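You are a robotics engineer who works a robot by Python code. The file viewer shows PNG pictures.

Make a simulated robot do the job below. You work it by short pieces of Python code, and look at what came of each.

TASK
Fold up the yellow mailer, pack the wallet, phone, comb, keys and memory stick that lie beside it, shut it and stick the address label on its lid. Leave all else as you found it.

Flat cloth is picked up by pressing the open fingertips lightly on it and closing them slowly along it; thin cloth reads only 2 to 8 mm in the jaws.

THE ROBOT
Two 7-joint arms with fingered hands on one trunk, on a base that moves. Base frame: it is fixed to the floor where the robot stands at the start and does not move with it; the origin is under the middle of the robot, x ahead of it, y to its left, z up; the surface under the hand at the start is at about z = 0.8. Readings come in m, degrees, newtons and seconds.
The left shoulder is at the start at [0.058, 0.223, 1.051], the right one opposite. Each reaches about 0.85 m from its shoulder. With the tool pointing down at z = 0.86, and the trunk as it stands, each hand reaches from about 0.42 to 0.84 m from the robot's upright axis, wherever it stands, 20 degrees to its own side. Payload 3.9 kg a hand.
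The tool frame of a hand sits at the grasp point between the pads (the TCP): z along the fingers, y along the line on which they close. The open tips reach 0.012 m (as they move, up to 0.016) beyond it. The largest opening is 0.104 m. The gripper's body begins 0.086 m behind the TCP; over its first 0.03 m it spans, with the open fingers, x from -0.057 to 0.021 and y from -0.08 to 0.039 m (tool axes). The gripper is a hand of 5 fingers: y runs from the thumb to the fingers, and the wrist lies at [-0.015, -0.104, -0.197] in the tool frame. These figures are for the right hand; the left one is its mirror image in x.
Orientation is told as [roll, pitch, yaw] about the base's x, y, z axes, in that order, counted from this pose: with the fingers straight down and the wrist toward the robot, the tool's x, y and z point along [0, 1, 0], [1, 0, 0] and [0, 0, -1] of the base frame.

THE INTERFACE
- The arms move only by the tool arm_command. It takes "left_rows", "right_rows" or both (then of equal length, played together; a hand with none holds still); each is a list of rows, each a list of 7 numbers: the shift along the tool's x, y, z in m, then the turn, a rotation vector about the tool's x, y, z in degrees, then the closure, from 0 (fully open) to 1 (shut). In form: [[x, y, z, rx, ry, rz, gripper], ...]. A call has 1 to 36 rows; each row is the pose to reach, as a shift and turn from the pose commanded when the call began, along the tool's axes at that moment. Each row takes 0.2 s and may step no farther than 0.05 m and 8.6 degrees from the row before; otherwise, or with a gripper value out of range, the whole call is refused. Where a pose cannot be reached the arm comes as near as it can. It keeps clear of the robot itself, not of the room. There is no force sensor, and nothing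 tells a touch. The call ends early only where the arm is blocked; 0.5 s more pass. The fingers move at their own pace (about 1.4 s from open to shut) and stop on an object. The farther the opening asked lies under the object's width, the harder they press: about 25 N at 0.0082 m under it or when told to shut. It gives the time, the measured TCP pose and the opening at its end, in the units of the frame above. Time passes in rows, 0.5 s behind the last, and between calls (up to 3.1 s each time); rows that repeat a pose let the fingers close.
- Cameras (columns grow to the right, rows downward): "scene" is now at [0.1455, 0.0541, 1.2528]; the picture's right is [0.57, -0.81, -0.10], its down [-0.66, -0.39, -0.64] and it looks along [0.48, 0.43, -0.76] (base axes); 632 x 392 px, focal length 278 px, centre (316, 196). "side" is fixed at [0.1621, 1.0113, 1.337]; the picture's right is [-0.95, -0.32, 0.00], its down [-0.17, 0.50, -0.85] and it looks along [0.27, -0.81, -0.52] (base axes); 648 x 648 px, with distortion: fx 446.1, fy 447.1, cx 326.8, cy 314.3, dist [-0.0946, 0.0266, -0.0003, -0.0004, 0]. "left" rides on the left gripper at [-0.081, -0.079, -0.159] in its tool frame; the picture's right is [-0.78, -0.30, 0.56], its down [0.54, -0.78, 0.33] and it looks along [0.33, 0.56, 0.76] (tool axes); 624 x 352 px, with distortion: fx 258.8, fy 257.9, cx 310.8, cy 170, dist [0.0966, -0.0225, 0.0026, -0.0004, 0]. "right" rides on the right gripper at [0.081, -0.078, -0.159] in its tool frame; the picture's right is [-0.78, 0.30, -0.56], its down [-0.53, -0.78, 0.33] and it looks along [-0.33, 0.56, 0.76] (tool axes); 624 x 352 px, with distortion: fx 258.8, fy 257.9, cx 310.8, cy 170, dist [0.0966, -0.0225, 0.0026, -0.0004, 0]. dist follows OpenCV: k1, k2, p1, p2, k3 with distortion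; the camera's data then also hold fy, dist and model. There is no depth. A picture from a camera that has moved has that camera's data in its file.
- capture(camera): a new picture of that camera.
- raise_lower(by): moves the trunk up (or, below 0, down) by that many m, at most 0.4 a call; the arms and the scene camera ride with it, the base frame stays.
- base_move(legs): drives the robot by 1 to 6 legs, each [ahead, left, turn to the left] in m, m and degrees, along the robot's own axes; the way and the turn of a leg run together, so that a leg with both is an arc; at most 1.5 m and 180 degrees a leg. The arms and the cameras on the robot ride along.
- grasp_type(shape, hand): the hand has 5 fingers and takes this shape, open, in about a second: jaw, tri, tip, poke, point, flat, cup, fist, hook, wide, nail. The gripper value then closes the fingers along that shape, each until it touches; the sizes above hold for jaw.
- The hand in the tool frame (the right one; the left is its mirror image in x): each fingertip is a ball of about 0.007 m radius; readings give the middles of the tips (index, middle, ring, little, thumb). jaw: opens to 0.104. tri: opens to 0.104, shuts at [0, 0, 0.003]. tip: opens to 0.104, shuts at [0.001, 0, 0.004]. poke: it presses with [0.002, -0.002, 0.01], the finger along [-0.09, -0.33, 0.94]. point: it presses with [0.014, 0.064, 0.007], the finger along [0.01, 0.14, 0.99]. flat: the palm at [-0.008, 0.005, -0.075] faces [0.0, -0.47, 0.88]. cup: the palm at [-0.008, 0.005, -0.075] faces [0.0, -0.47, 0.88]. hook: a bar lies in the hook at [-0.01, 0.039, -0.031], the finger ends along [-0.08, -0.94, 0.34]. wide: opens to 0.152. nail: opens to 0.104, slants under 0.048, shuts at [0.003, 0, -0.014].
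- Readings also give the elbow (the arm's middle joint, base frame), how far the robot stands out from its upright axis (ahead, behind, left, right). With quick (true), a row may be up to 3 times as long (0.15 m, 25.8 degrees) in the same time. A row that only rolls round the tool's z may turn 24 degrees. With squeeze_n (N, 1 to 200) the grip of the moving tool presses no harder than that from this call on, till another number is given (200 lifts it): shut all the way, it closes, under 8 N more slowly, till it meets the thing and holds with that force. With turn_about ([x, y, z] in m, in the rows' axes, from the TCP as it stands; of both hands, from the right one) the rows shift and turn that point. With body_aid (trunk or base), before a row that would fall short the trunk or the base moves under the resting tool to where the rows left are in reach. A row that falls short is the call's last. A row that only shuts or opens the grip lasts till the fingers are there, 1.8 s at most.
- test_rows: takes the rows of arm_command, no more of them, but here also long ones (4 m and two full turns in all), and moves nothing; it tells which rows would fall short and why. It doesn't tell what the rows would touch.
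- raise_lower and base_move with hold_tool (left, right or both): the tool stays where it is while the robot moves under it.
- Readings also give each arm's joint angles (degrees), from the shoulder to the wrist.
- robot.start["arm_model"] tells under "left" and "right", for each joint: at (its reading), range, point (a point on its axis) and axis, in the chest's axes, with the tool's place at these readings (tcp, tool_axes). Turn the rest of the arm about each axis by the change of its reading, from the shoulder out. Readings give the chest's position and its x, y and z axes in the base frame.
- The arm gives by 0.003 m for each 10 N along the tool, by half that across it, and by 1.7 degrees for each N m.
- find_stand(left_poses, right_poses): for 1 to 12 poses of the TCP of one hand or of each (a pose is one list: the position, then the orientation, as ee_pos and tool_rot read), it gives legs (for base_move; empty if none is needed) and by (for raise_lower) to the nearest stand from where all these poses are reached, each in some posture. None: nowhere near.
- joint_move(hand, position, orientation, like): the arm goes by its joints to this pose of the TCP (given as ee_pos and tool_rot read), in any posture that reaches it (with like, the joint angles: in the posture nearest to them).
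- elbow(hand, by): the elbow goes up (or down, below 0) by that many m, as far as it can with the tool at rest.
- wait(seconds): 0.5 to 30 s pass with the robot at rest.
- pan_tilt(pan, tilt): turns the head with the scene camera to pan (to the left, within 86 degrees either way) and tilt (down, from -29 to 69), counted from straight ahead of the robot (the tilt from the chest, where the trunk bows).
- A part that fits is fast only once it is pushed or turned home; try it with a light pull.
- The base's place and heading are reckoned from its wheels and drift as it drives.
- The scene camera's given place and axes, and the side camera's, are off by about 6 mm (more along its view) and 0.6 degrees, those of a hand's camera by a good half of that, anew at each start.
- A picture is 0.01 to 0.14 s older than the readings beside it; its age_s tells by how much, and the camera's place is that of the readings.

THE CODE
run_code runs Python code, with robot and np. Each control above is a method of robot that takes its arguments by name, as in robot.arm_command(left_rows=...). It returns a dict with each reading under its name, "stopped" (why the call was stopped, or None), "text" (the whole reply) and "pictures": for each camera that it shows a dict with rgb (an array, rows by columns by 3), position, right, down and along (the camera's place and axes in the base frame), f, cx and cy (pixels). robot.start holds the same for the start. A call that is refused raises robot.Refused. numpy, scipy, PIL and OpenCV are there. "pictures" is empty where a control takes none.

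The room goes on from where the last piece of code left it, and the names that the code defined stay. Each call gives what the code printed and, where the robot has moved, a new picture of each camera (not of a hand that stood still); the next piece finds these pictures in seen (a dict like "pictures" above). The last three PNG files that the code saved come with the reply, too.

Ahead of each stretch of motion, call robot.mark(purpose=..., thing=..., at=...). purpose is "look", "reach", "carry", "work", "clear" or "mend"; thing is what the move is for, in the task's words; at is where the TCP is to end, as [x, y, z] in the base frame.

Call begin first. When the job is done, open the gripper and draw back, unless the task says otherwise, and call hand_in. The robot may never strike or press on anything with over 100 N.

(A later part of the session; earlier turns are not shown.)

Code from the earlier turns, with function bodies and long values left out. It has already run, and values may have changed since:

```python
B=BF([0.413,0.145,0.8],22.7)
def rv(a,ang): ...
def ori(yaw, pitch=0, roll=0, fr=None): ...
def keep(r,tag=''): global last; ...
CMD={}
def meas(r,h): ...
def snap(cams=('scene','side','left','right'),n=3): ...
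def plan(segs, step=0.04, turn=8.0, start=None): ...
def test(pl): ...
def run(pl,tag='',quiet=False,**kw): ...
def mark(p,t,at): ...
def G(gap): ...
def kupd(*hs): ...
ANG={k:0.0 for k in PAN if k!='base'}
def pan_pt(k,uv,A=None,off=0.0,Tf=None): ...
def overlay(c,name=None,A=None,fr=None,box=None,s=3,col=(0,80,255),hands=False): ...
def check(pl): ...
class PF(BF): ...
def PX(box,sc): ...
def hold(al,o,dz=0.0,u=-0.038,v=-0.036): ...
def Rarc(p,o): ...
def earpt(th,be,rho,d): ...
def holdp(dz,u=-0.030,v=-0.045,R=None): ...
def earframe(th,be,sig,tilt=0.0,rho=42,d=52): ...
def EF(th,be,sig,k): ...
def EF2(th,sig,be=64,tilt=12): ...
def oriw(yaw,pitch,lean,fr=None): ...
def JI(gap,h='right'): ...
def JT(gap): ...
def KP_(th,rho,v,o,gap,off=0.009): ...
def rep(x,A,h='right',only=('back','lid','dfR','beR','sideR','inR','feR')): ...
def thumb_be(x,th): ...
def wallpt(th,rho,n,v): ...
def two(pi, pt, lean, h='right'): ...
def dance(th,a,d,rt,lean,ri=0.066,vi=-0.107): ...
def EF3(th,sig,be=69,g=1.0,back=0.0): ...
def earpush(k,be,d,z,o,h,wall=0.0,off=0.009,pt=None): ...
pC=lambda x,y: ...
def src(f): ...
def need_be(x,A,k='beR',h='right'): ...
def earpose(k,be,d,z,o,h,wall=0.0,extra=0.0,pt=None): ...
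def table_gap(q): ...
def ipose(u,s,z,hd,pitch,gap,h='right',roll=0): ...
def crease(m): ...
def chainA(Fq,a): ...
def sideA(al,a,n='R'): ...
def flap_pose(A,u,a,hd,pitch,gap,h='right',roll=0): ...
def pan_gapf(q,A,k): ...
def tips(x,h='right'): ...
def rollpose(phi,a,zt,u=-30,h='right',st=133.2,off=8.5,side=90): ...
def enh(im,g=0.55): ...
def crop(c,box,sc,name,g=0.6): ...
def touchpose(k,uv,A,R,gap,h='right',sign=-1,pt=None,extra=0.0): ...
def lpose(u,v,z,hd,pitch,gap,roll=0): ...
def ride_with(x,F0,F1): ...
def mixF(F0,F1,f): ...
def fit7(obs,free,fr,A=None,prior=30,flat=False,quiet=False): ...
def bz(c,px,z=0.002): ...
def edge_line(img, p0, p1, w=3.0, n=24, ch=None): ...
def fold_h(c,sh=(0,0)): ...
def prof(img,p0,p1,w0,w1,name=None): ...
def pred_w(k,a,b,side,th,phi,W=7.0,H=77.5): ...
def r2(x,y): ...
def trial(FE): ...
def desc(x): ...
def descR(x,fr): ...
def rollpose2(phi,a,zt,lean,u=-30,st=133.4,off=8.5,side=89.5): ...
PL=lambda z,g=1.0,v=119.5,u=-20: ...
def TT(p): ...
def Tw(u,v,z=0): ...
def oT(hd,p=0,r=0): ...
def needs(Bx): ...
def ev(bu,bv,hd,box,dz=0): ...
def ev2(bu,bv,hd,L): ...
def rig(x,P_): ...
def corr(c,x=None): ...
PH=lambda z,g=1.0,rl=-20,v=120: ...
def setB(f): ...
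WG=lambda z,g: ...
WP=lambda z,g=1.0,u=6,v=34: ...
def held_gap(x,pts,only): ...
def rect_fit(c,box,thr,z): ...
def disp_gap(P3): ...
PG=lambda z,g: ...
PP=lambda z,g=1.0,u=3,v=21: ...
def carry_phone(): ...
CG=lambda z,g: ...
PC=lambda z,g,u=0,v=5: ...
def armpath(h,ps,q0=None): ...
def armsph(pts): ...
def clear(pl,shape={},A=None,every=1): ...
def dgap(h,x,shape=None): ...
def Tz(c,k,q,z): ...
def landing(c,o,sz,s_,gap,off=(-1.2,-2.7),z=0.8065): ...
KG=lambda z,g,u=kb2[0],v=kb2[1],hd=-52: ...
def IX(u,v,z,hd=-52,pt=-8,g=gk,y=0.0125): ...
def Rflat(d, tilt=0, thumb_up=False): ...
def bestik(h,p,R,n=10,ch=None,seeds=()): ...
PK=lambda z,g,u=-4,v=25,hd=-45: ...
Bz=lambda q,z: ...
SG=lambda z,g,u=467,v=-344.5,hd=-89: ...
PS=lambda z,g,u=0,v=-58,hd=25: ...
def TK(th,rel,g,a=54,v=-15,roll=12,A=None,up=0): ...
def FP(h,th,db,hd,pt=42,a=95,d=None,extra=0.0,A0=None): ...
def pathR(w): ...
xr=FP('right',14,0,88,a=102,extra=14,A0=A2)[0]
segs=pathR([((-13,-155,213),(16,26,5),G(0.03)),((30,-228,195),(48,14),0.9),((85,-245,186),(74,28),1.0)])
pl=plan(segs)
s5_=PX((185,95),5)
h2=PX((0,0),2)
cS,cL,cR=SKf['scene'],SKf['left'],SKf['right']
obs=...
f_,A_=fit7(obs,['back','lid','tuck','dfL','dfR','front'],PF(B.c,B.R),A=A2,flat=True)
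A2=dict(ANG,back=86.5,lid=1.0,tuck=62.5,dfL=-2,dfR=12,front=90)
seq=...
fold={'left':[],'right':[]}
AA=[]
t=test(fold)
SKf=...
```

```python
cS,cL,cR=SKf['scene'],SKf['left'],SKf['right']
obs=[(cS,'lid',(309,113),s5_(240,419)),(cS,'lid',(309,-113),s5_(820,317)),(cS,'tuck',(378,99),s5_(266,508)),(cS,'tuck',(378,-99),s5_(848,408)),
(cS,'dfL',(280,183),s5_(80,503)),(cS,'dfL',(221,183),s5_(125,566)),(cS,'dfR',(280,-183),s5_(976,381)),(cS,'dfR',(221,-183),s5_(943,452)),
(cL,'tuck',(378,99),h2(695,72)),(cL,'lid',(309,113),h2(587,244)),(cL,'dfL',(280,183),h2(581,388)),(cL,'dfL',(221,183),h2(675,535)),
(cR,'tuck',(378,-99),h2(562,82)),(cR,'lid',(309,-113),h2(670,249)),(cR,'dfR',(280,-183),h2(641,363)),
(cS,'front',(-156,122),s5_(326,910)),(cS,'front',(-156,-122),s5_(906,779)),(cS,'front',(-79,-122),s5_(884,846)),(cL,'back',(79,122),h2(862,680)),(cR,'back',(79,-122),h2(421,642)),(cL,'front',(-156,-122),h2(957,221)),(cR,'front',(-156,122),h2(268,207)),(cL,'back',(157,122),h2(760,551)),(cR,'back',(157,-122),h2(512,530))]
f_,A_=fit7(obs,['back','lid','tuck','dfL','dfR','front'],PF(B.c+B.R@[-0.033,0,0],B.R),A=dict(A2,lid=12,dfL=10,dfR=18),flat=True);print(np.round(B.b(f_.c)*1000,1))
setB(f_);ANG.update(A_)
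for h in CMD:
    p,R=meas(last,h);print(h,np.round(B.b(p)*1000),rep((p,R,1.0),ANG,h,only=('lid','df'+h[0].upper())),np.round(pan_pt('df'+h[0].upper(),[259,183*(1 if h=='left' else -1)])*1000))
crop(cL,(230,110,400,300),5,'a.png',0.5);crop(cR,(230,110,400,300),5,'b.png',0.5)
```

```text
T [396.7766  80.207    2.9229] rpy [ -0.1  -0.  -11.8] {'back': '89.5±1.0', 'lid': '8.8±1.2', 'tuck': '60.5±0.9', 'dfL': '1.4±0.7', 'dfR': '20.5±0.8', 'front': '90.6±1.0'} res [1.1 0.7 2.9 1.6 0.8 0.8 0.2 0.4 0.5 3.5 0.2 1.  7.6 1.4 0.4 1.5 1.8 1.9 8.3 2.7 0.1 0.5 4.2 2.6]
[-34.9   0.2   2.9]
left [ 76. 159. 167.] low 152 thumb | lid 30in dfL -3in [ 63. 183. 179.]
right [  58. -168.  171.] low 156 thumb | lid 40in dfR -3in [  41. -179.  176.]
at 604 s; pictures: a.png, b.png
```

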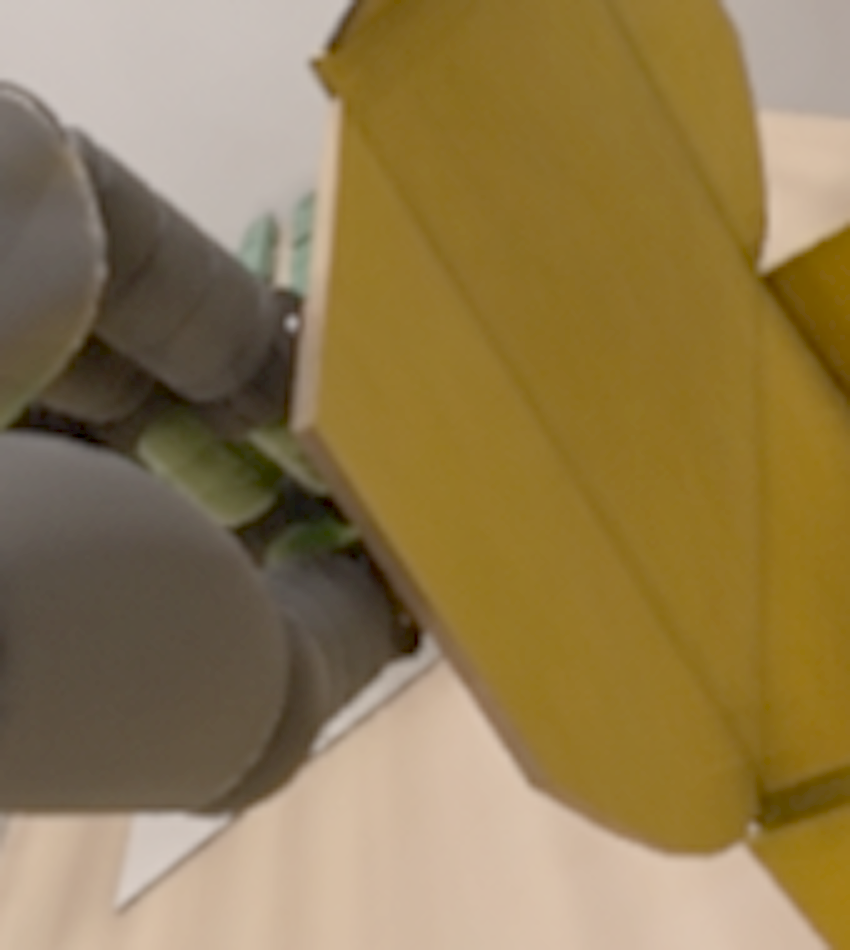

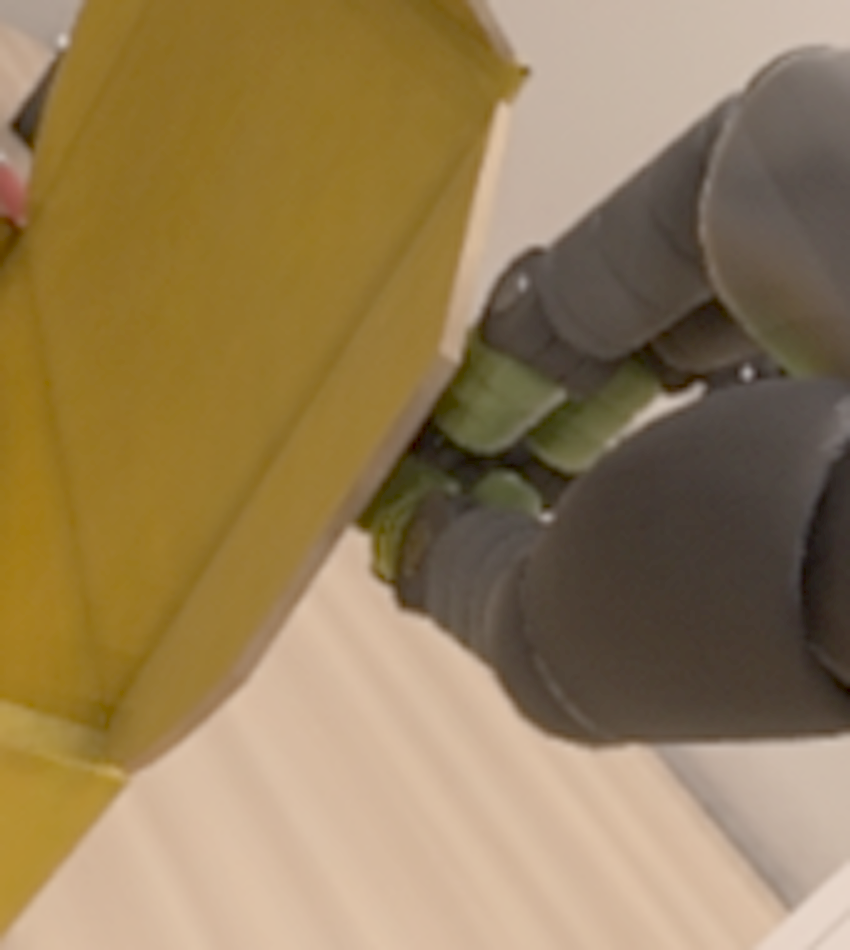

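```python
def GP(h,th,lid,hd,pt=42,a=106,out=0.0,roll=0,A0=None,fw=0.0):
    k='dfL' if h=='left' else 'dfR';s=1 if h=='left' else -1;A=dict(A0 or ANG);A[k]=th;A['lid']=lid
    R=ori(-s*hd,pt);R=B.R@rv([0,1,0],-roll)@B.R.T@R
    p=B.w(pan_pt(k,[157+a,s*183],A,off=-1.0)+np.array([-fw,s*out,0])/1000)
    return (p-R@np.array([s*0.003,0.0122,-0.001]),R,1.0),A
seq=[(6,18,6,88,0),(16,24,7,86,0),(30,33,8,82,0),(44,45,8,76,0),(58,58,8,70,0),(72,72,8,64,0),(85,85,8,59,0),(96,96,9,55,0),(96,96,18,55,5),(96,96,28,55,11),(96,96,37,55,17),(96,96,45,55,22)]
fold={'left':[],'right':[]};AA=[]
for tl,tr,lid,hd,ro in seq:
    A0=dict(ANG,dfL=tl,dfR=tr,back=89)
    for h,t_ in(('left',tl),('right',tr)):
        x,A_=GP(h,t_,lid,hd,roll=ro,A0=A0);fold[h].append(x)
    AA.append(A_)
for h in fold:
    ap=armpath(h,fold[h])
    for x,A_,a1 in zip(fold[h],AA,ap): print(h,np.round(B.b(x[0])*1000),rep(x,A_,h,only=('lid','tuck','df'+h[0].upper(),'strip'+h[0].upper(),'front')),'m%.0f e%.3f'%(a1[2],a1[1]),a1[0].round())
check(fold);t=test(fold)
```

```text
left [ 62. 191. 175.] low 160 thumb | front 169in lid 62fi tuck 70fi dfL -1in stripL 105th m42 e0.000 [ 17.  44. -16.  94. 122. -70. -78.]
left [ 47. 189. 173.] low 158 thumb | front 158in lid 61fi tuck 68fi dfL -1in stripL 102th m42 e0.000 [ 12.  45. -14.  99. 122. -66. -77.]
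left [ 29. 182. 171.] low 156 thumb | front 141in lid 60fi tuck 64fi dfL -2in stripL 96th m38 e0.000 [  5.  47. -12. 106. 120. -59. -75.]
left [ 15. 171. 169.] low 154 thumb | front 127th lid 57fi tuck 57in dfL -1in stripL 89th m31 e0.000 [ -2.  48. -10. 113. 116. -49. -72.]
left [  3. 158. 168.] low 153 thumb | front 113th lid 53fi tuck 48in dfL -1in stripL 81th m24 e0.000 [ -7.  48. -11. 120. 110. -39. -66.]
left [ -5. 142. 167.] low 152 thumb | front 102th lid 49fi tuck 40fi dfL -2fi stripL 75th m18 e0.000 [-10.  50. -15. 126.  99. -27. -57.]
left [ -9. 126. 167.] low 151 thumb | front 96th lid 44fi tuck 32fi dfL -2fi stripL 71th m15 e0.000 [ -9.  50. -20. 129.  79. -19. -38.]
left [-11. 112. 165.] low 150 thumb | front 91th lid 39fi tuck 24fi dfL -3fi stripL 70th m12 e0.000 [-12.  43. -19. 132.  60. -23. -25.]
left [-24. 112. 150.] low 135 thumb | front 71th lid 37fi tuck 22fi dfL -3fi stripL 55th m13 e0.000 [-15.  46. -23. 131.  62. -12. -33.]
left [-35. 112. 131.] low 116 thumb | front 48th lid 35fi tuck 20in dfL -4in stripL 36th m16 e0.000 [-13.  52. -35. 128.  64.   3. -42.]
left [-43. 112. 113.] low 97 thumb | front 28th lid 34fi tuck 18in dfL -4in stripL 17th m21 e0.000 [ -7.  56. -47. 123.  59.  17. -43.]
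left [-47. 112.  96.] low 73 cam | front 14th lid 33fi tuck 16in dfL -5in stripL -1th m25 e0.000 [ -5.  55. -53. 119.  52.  25. -41.]
right [  47. -188.  174.] low 158 thumb | front 157in lid 61fi tuck 67fi dfR -1in stripR 102th m20 e0.000 [ 43.  52. -51.  75. 144. -77. -95.]
right [  38. -186.  172.] low 157 thumb | front 149in lid 60fi tuck 66fi dfR -1in stripR 99th m19 e0.000 [ 40.  55. -50.  80. 145. -73. -95.]
right [  26. -180.  170.] low 155 thumb | front 138in lid 59fi tuck 63fi dfR -1in stripR 95th m17 e0.000 [ 36.  58. -49.  86. 147. -66. -95.]
right [  14. -171.  169.] low 154 thumb | front 126th lid 57fi tuck 56in dfR -1in stripR 88th m15 e0.000 [ 30.  63. -47.  95. 149. -56. -96.]
right [   3. -158.  168.] low 153 thumb | front 113th lid 53fi tuck 48in dfR -1in stripR 81th m13 e0.000 [ 24.  66. -46. 103. 151. -44. -97.]
right [  -5. -142.  167.] low 152 thumb | front 102th lid 49fi tuck 40fi dfR -2fi stripR 75th m12 e0.000 [ 19.  68. -45. 111. 152. -33. -98.]
right [  -9. -126.  167.] low 151 thumb | front 96th lid 44fi tuck 32fi dfR -2fi stripR 71th m12 e0.000 [ 16.  68. -45. 116. 152. -23. -98.]
right [ -11. -112.  165.] low 150 thumb | front 91th lid 39fi tuck 24fi dfR -3fi stripR 70th m13 e0.000 [ 15.  68. -46. 120. 151. -15. -98.]
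right [ -24. -112.  150.] low 135 thumb | front 71th lid 37fi tuck 22fi dfR -3fi stripR 55th m11 e0.000 [   2.   64.  -35.  120.  153.  -17. -110.]
right [ -35. -112.  131.] low 116 thumb | front 48th lid 35fi tuck 20in dfR -4in stripR 36th m11 e0.000 [  -9.   58.  -27.  118.  153.  -22. -122.]
right [ -43. -112.  113.] low 97 thumb | front 28th lid 34fi tuck 18in dfR -4in stripR 17th m11 e0.000 [ -15.   52.  -22.  114.  153.  -29. -131.]
right [ -47. -112.   96.] low 73 cam | front 14th lid 33fi tuck 16in dfR -5in stripR -1th m12 e0.000 [ -17.   46.  -20.  109.  152.  -35. -138.]
min hand gap 0.190 at row 10
TEST 12 every row is in reach
left fingertips at the last pose, as now bent (base frame): [[0.352, 0.267, 0.894], [0.367, 0.277, 0.898], [0.379, 0.283, 0.906], [0.386, 0.296, 0.919], [0.357, 0.274, 0.895]]
right fingertips at the last pose, as now bent (base frame): [[0.31, 0.064, 0.895], [0.319, 0.051, 0.9], [0.327, 0.039, 0.906], [0.328, 0.024, 0.919], [0.311, 0.055, 0.896]]
at 604 s; pictures: scene, side
```

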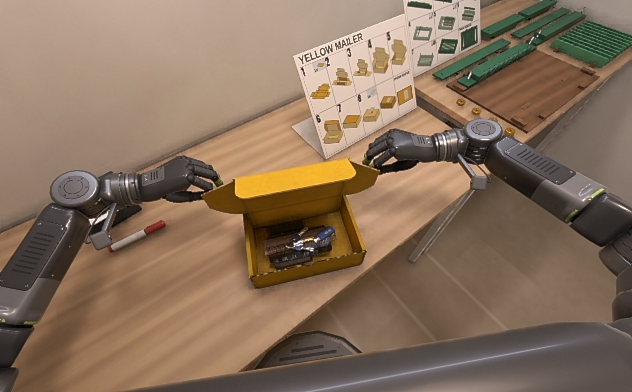

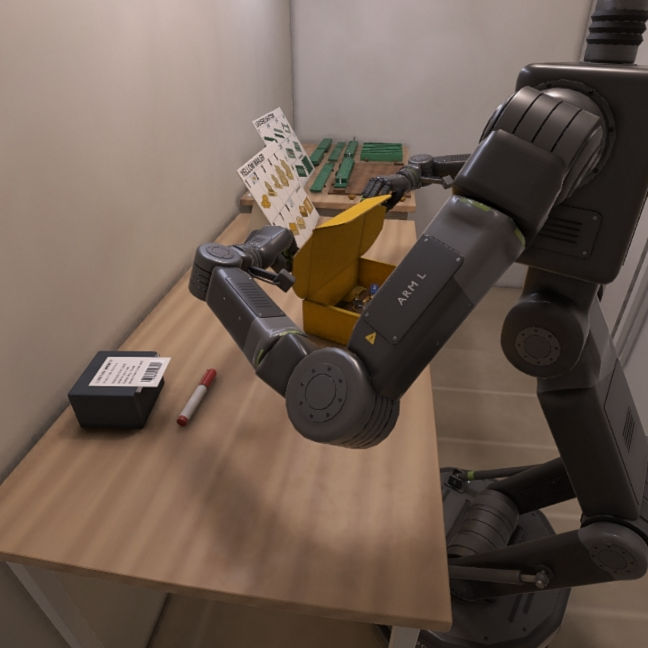

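```python
A0=dict(ANG,back=88.5)
xl=GP('left',1,6,88,out=9,A0=A0)[0];xr=GP('right',17,6,88,out=9,A0=A0)[0]
mark('mend','mailer dust flaps',xl[0])
bl=B.b(CMD['left'][0]);br=B.b(CMD['right'][0])
pl=plan([dict(left=(B.w(np.array([bl[0]+0.004,0.198,0.174])),xl[1],1.0),right=(B.w(np.array([br[0]+0.003,-0.197,0.174])),xr[1],1.0),step=0.015),dict(left=xl,right=xr,n=1)])
r=run(pl,'flap edges');kupd('left','right')
SKf=snap(('scene','left','right'),3);cS,cL,cR=SKf['scene'],SKf['left'],SKf['right']
A_=dict(A0,lid=6,dfL=1,dfR=17)
overlay(cL,'a.png',A=A_,s=4,box=(220,20,500,350));overlay(cR,'b.png',A=A_,s=4,box=(130,20,410,350));overlay(cS,'c.png',A=A_,box=(165,125,425,300),s=5)
```

```text
t 605.4 rows 4
  left box [ 69.8 201.  173.3] err mm [ 0.6  0.7 -2.2] rot err 0.2 gap 0.0000 q [17.4, 44.2, -16.3, 91.6, 122.7, -71.3, -79.1]
  right box [  49.  -198.2  173.1] err mm [-1.  -0.7 -0.9] rot err 0.1 gap 0.0000 q [42.5, 52.1, -49.8, 73.4, 144.4, -79.2, -96.2]
at 605 s; pictures: scene, right, left, side, a.png, b.png, c.png
```

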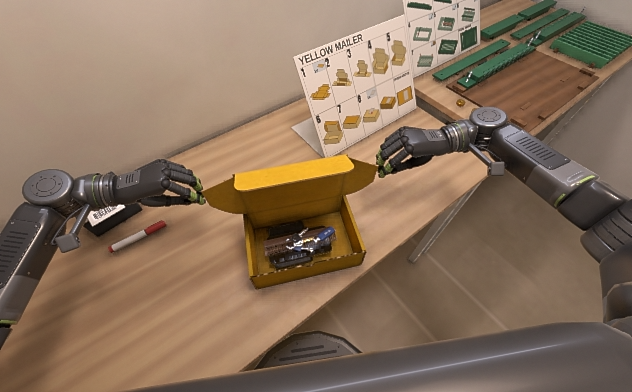

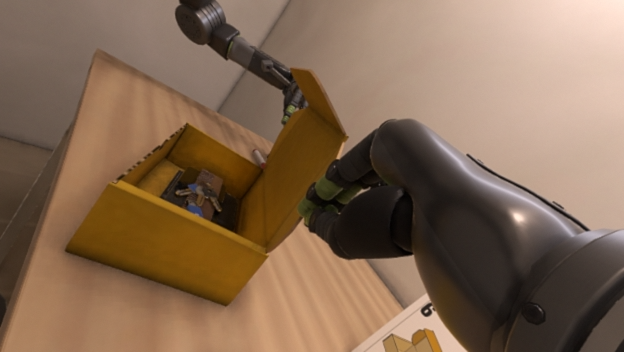

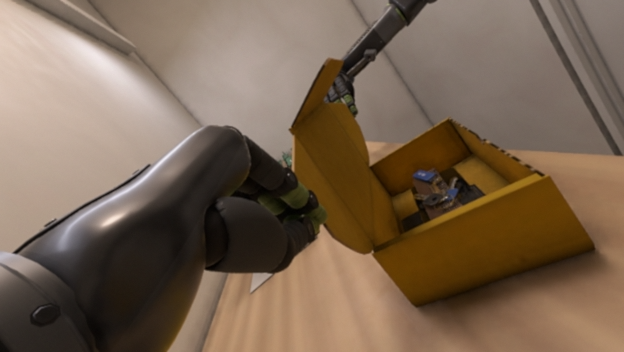

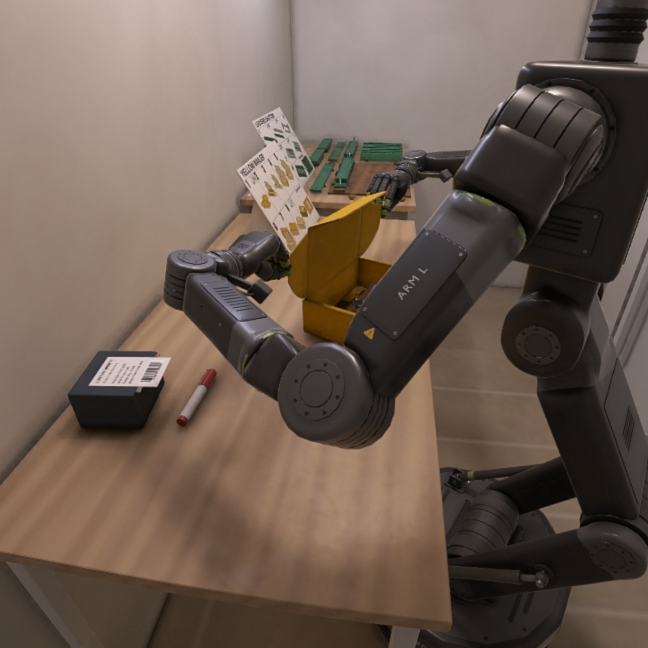

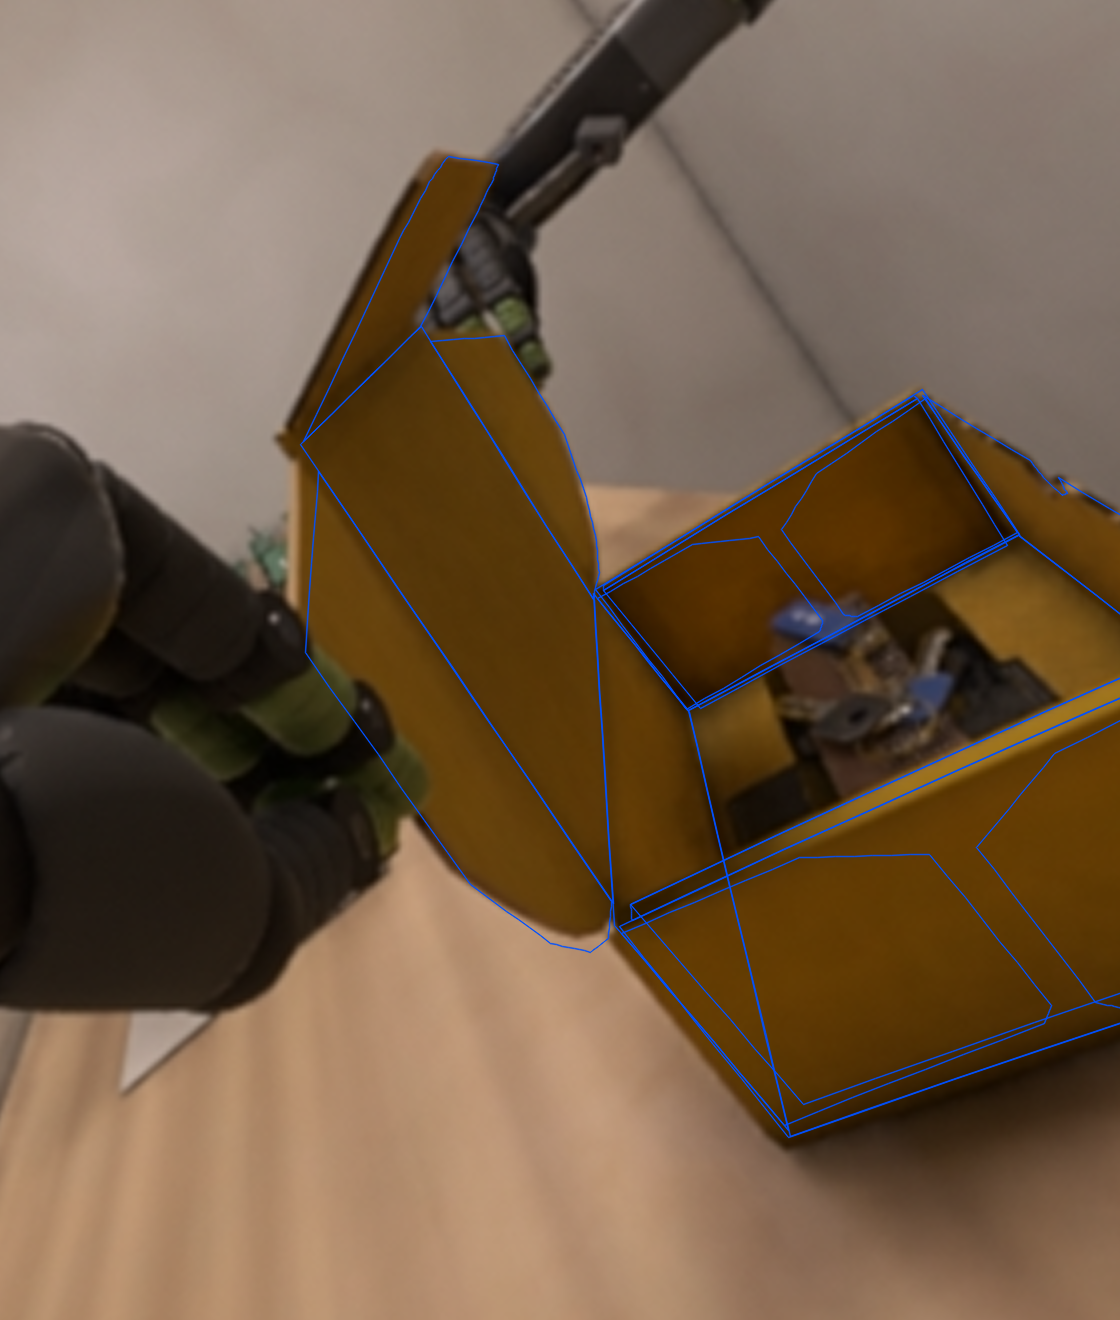

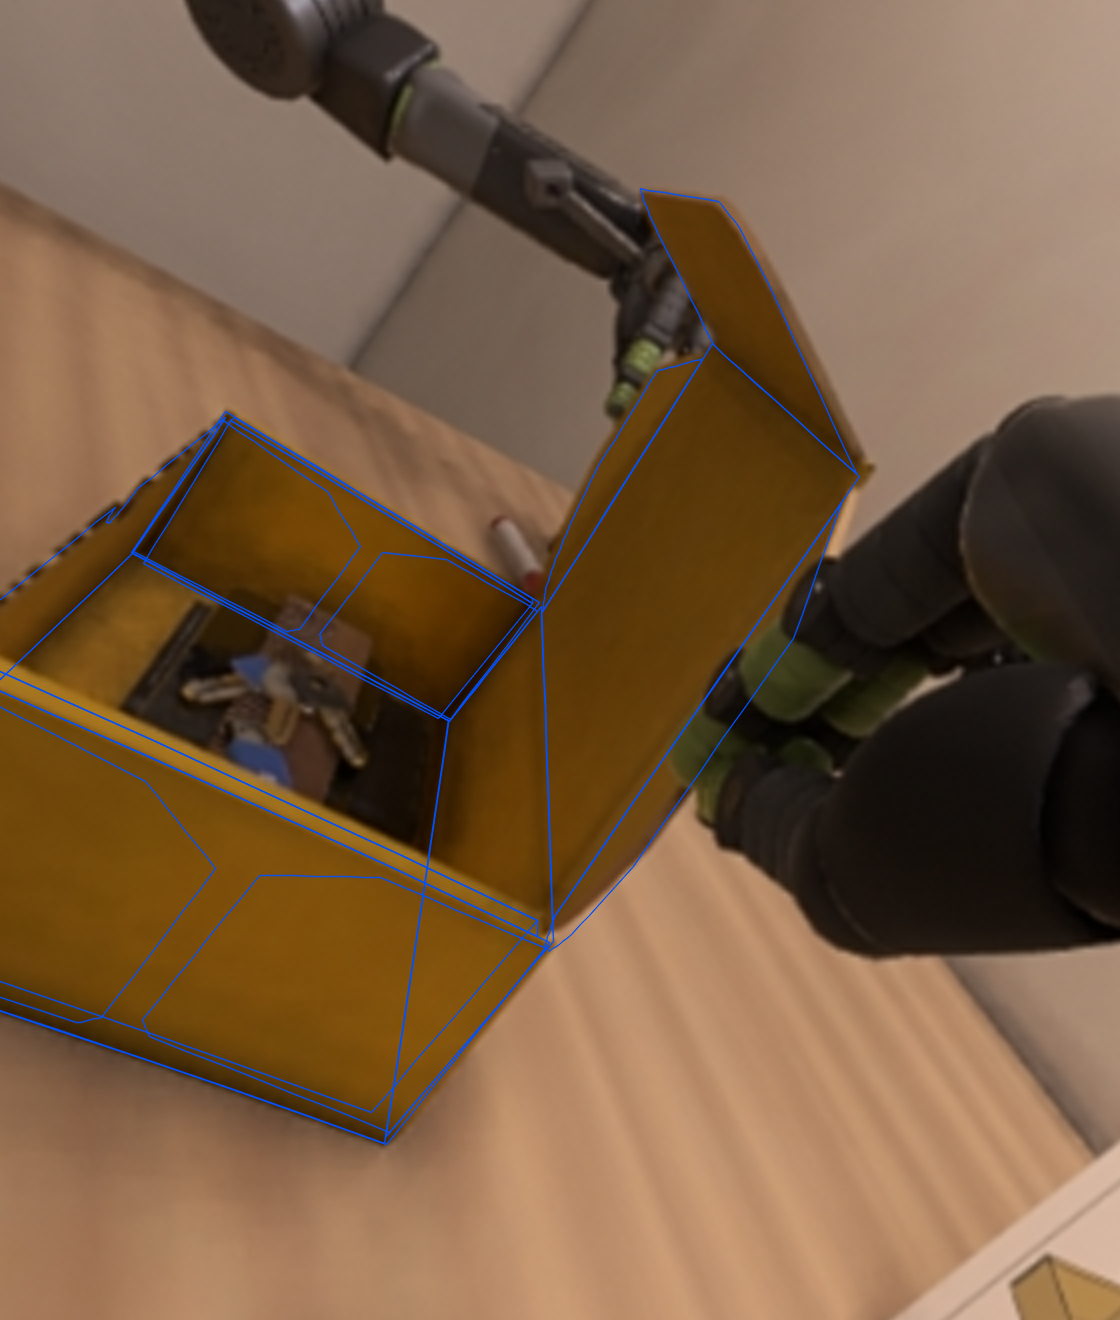

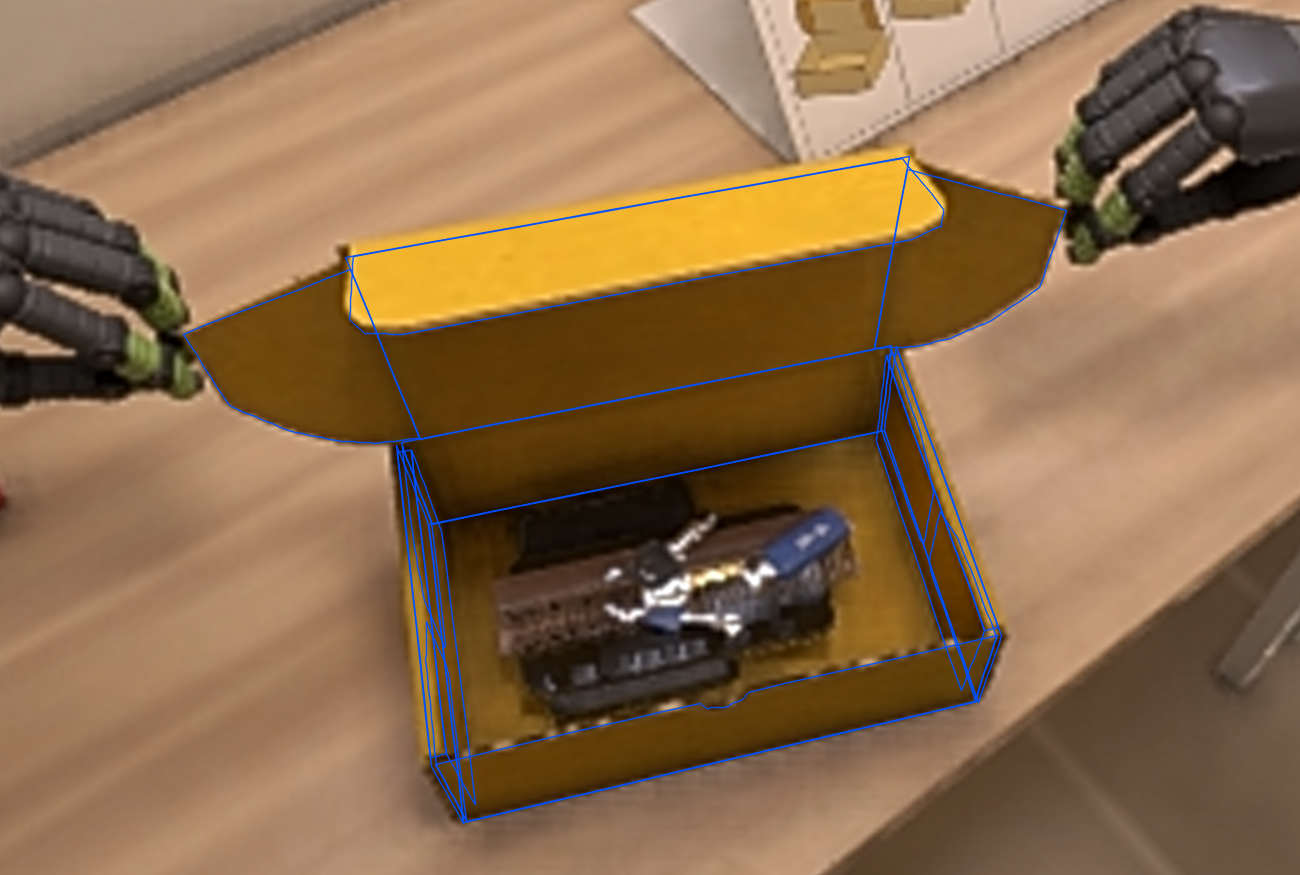

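```python
seq=[(0,16,5,88,0),(9,19,5,88,0),(19,25,6,86,0),(31,33,7,82,0),(44,45,7,76,0),(58,58,7,70,0),(72,72,7,64,0),(85,85,7,59,0),(96,96,8,55,0)]
def mkfold(seq,out=-2.0,a=106):
    fold={'left':[],'right':[]};AA=[]
    for tl,tr,lid,hd,ro in seq:
        A0=dict(ANG,dfL=tl,dfR=tr,back=88.5)
        for h,t_ in(('left',tl),('right',tr)):
            x,A_=GP(h,t_,lid,hd,roll=ro,A0=A0,out=out,a=a);fold[h].append(x)
        AA.append(A_)
    return fold,AA
fold,AA=mkfold(seq)
mark('work','mailer dust flaps',fold['left'][-1][0])
r=run({h:fold[h][:5] for h in fold},'squeeze 45')
def look3(A_,bx=(165,125,425,300)):
    global SKf,cS,cL,cR
    SKf=snap(('scene','left','right'),3);cS,cL,cR=SKf['scene'],SKf['left'],SKf['right']
    overlay(cL,'a.png',A=A_,s=2);overlay(cR,'b.png',A=A_,s=2);overlay(cS,'c.png',A=A_,box=bx,s=5)
look3(AA[4]);print(r['left_fingertips'],r['right_fingertips'])
```

```text
t 607.0 rows 5
  left box [ 16.4 169.  170.7] err mm [-1.8 -0.4 -0. ] rot err 0.4 gap 0.0000 q [-1.3, 47.9, -11.5, 113.3, 116.3, -48.2, -71.6]
  right box [  15.6 -169.8  171.1] err mm [-1.8 -1.1  0.4] rot err 0.3 gap 0.0000 q [26.8, 61.2, -42.7, 95.1, 146.1, -56.5, -94.2]
[[-0.0054, 0.0003, 0.0022], [0.0097, -0.0022, 0.0021], [0.0269, 0.0, 0.0], [0.043, 0.0015, -0.0115], [0.0035, -0.0057, 0.0021]] [[0.0072, 0.0053, 0.0053], [-0.0104, 0.0035, 0.0036], [-0.0272, 0.0002, -0.0001], [-0.0412, 0.002, -0.0119], [-0.0021, -0.0024, 0.0023]]
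at 607 s; pictures: scene, right, left, side, a.png, b.png, c.png
```

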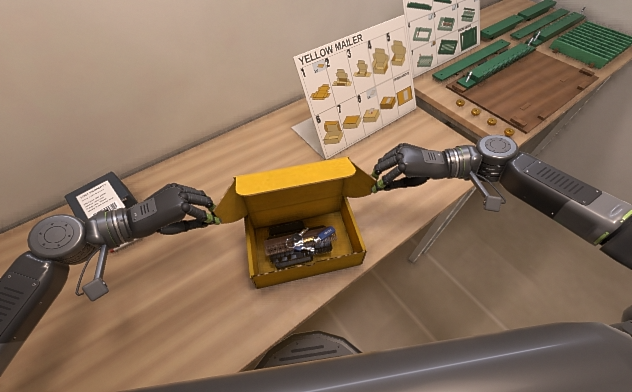

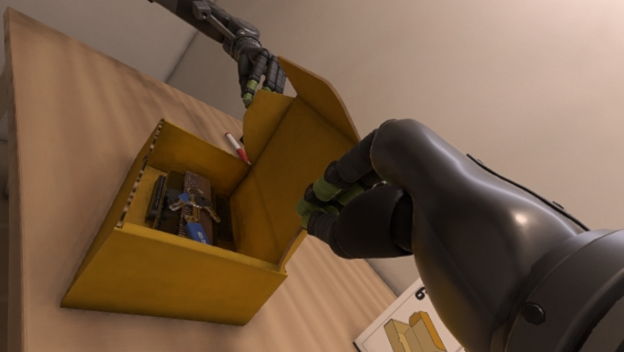

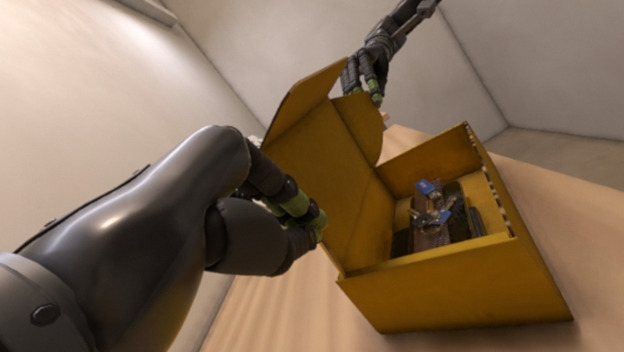

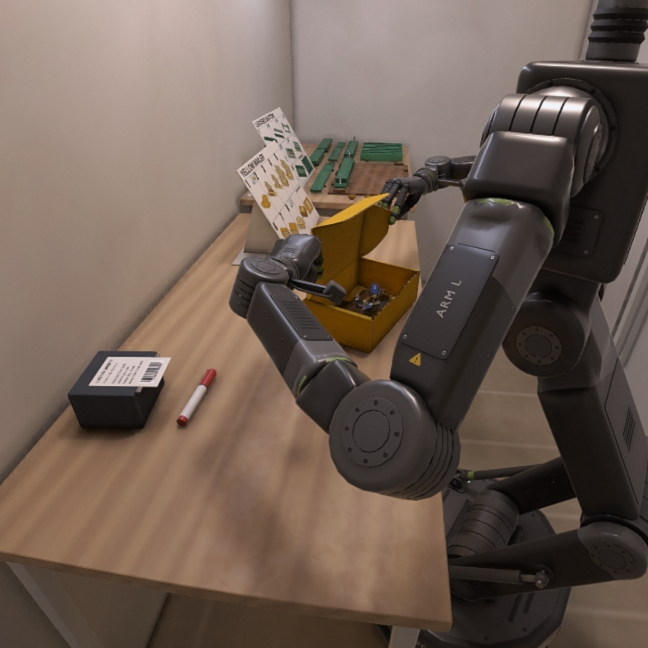

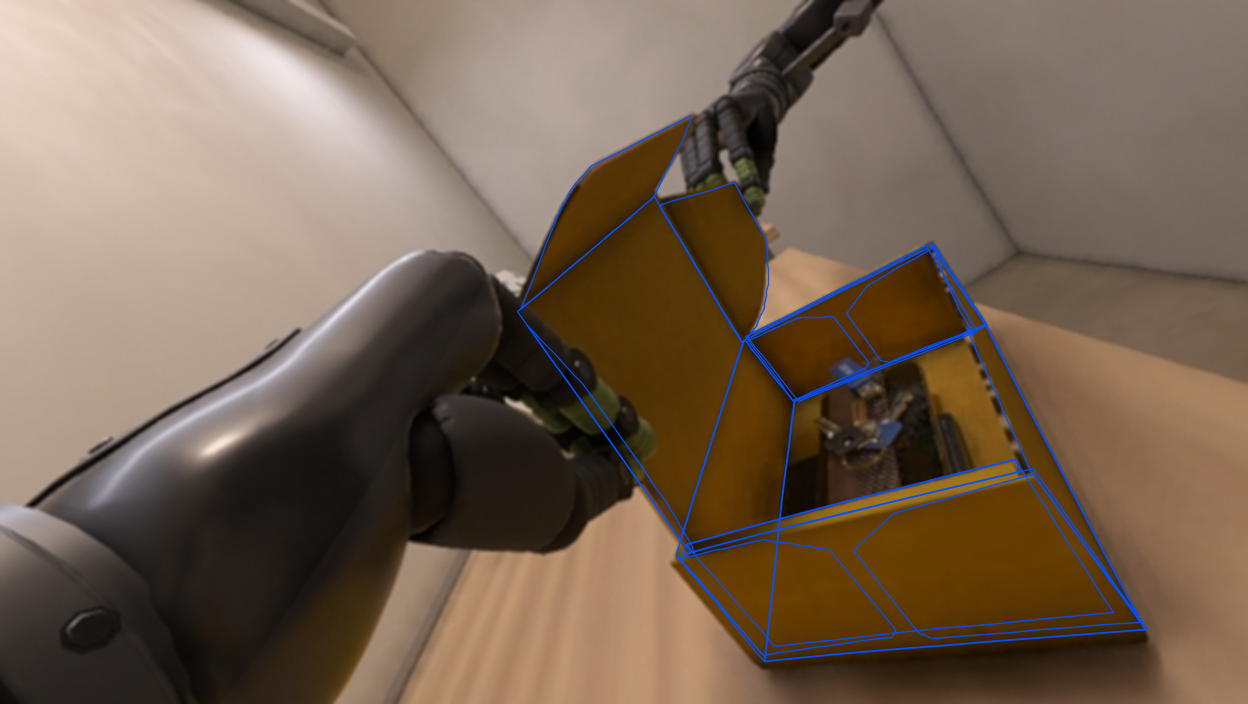

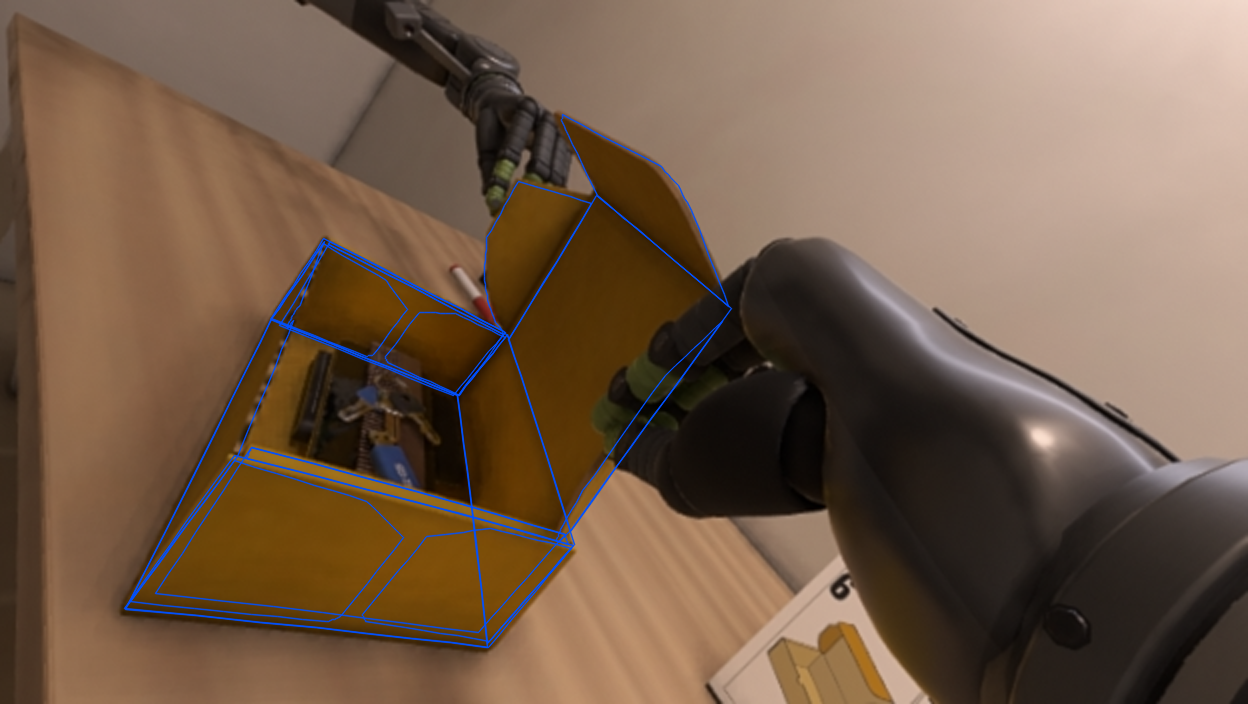

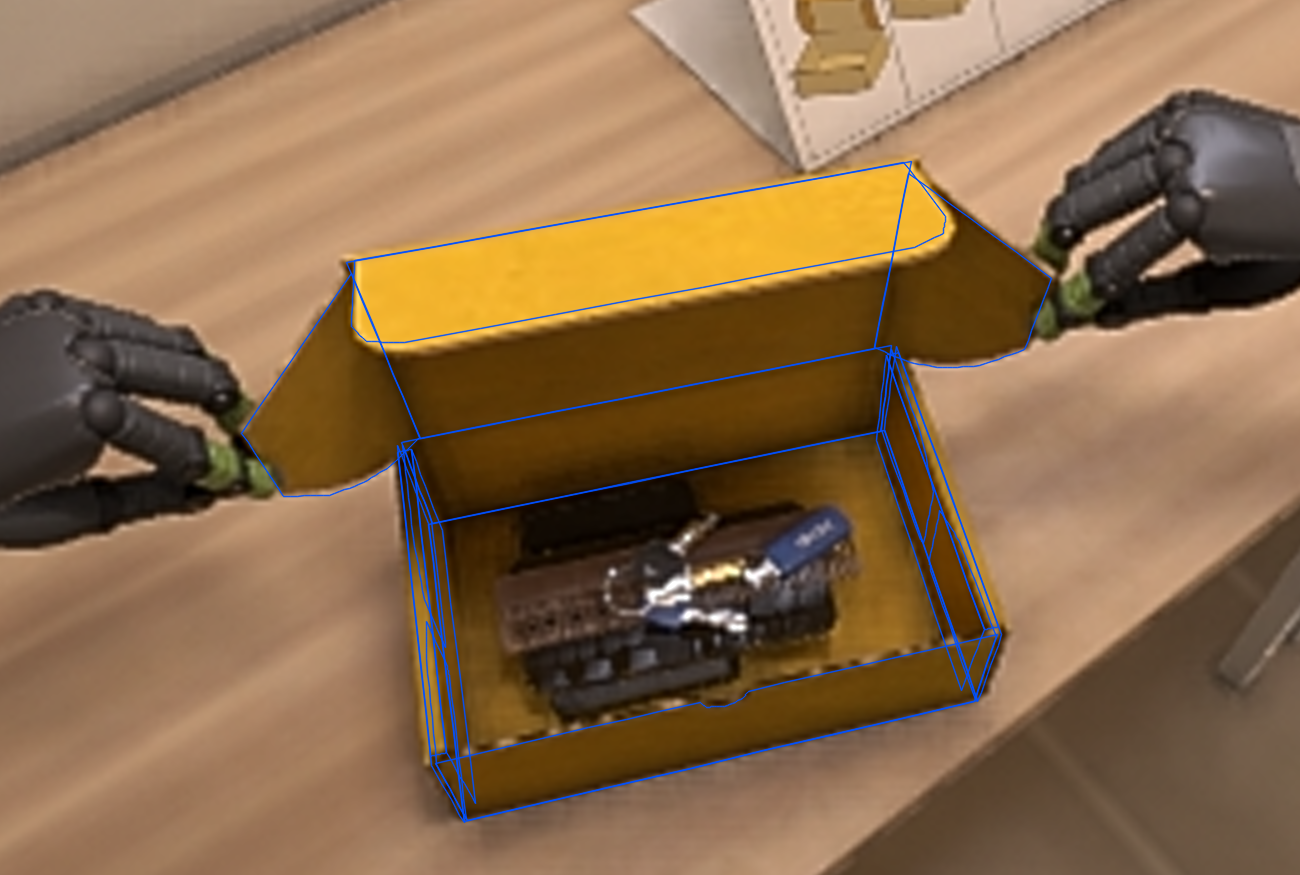

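```python
r=run({h:fold[h][5:] for h in fold},'squeeze 96');look3(AA[-1]);print(r['left_fingertips'],r['right_fingertips'])
```

```text
t 609.0 rows 4
  left box [ -6.2 110.1 165.7] err mm [ 1.3  0.2 -1.5] rot err 0.2 gap 0.0000 q [-12.1, 40.3, -17.4, 131.4, 60.8, -25.0, -27.3]
  right box [ -10.2 -108.8  167.5] err mm [-2.7  1.   0.3] rot err 0.2 gap 0.0000 q [8.8, 64.8, -37.9, 120.2, 136.8, -16.8, -85.9]
[[-0.0054, 0.0012, 0.0027], [0.011, -0.0003, 0.0016], [0.0263, 0.0036, 0.0005], [0.0426, 0.0056, -0.0122], [0.0035, -0.0029, 0.0021]] [[0.0058, 0.0025, 0.0043], [-0.0104, 0.0035, 0.0036], [-0.0274, 0.0035, -0.0006], [-0.0414, 0.0052, -0.013], [-0.0007, 0.0005, 0.0014]]
at 610 s; pictures: scene, right, left, side, a.png, b.png, c.png
```

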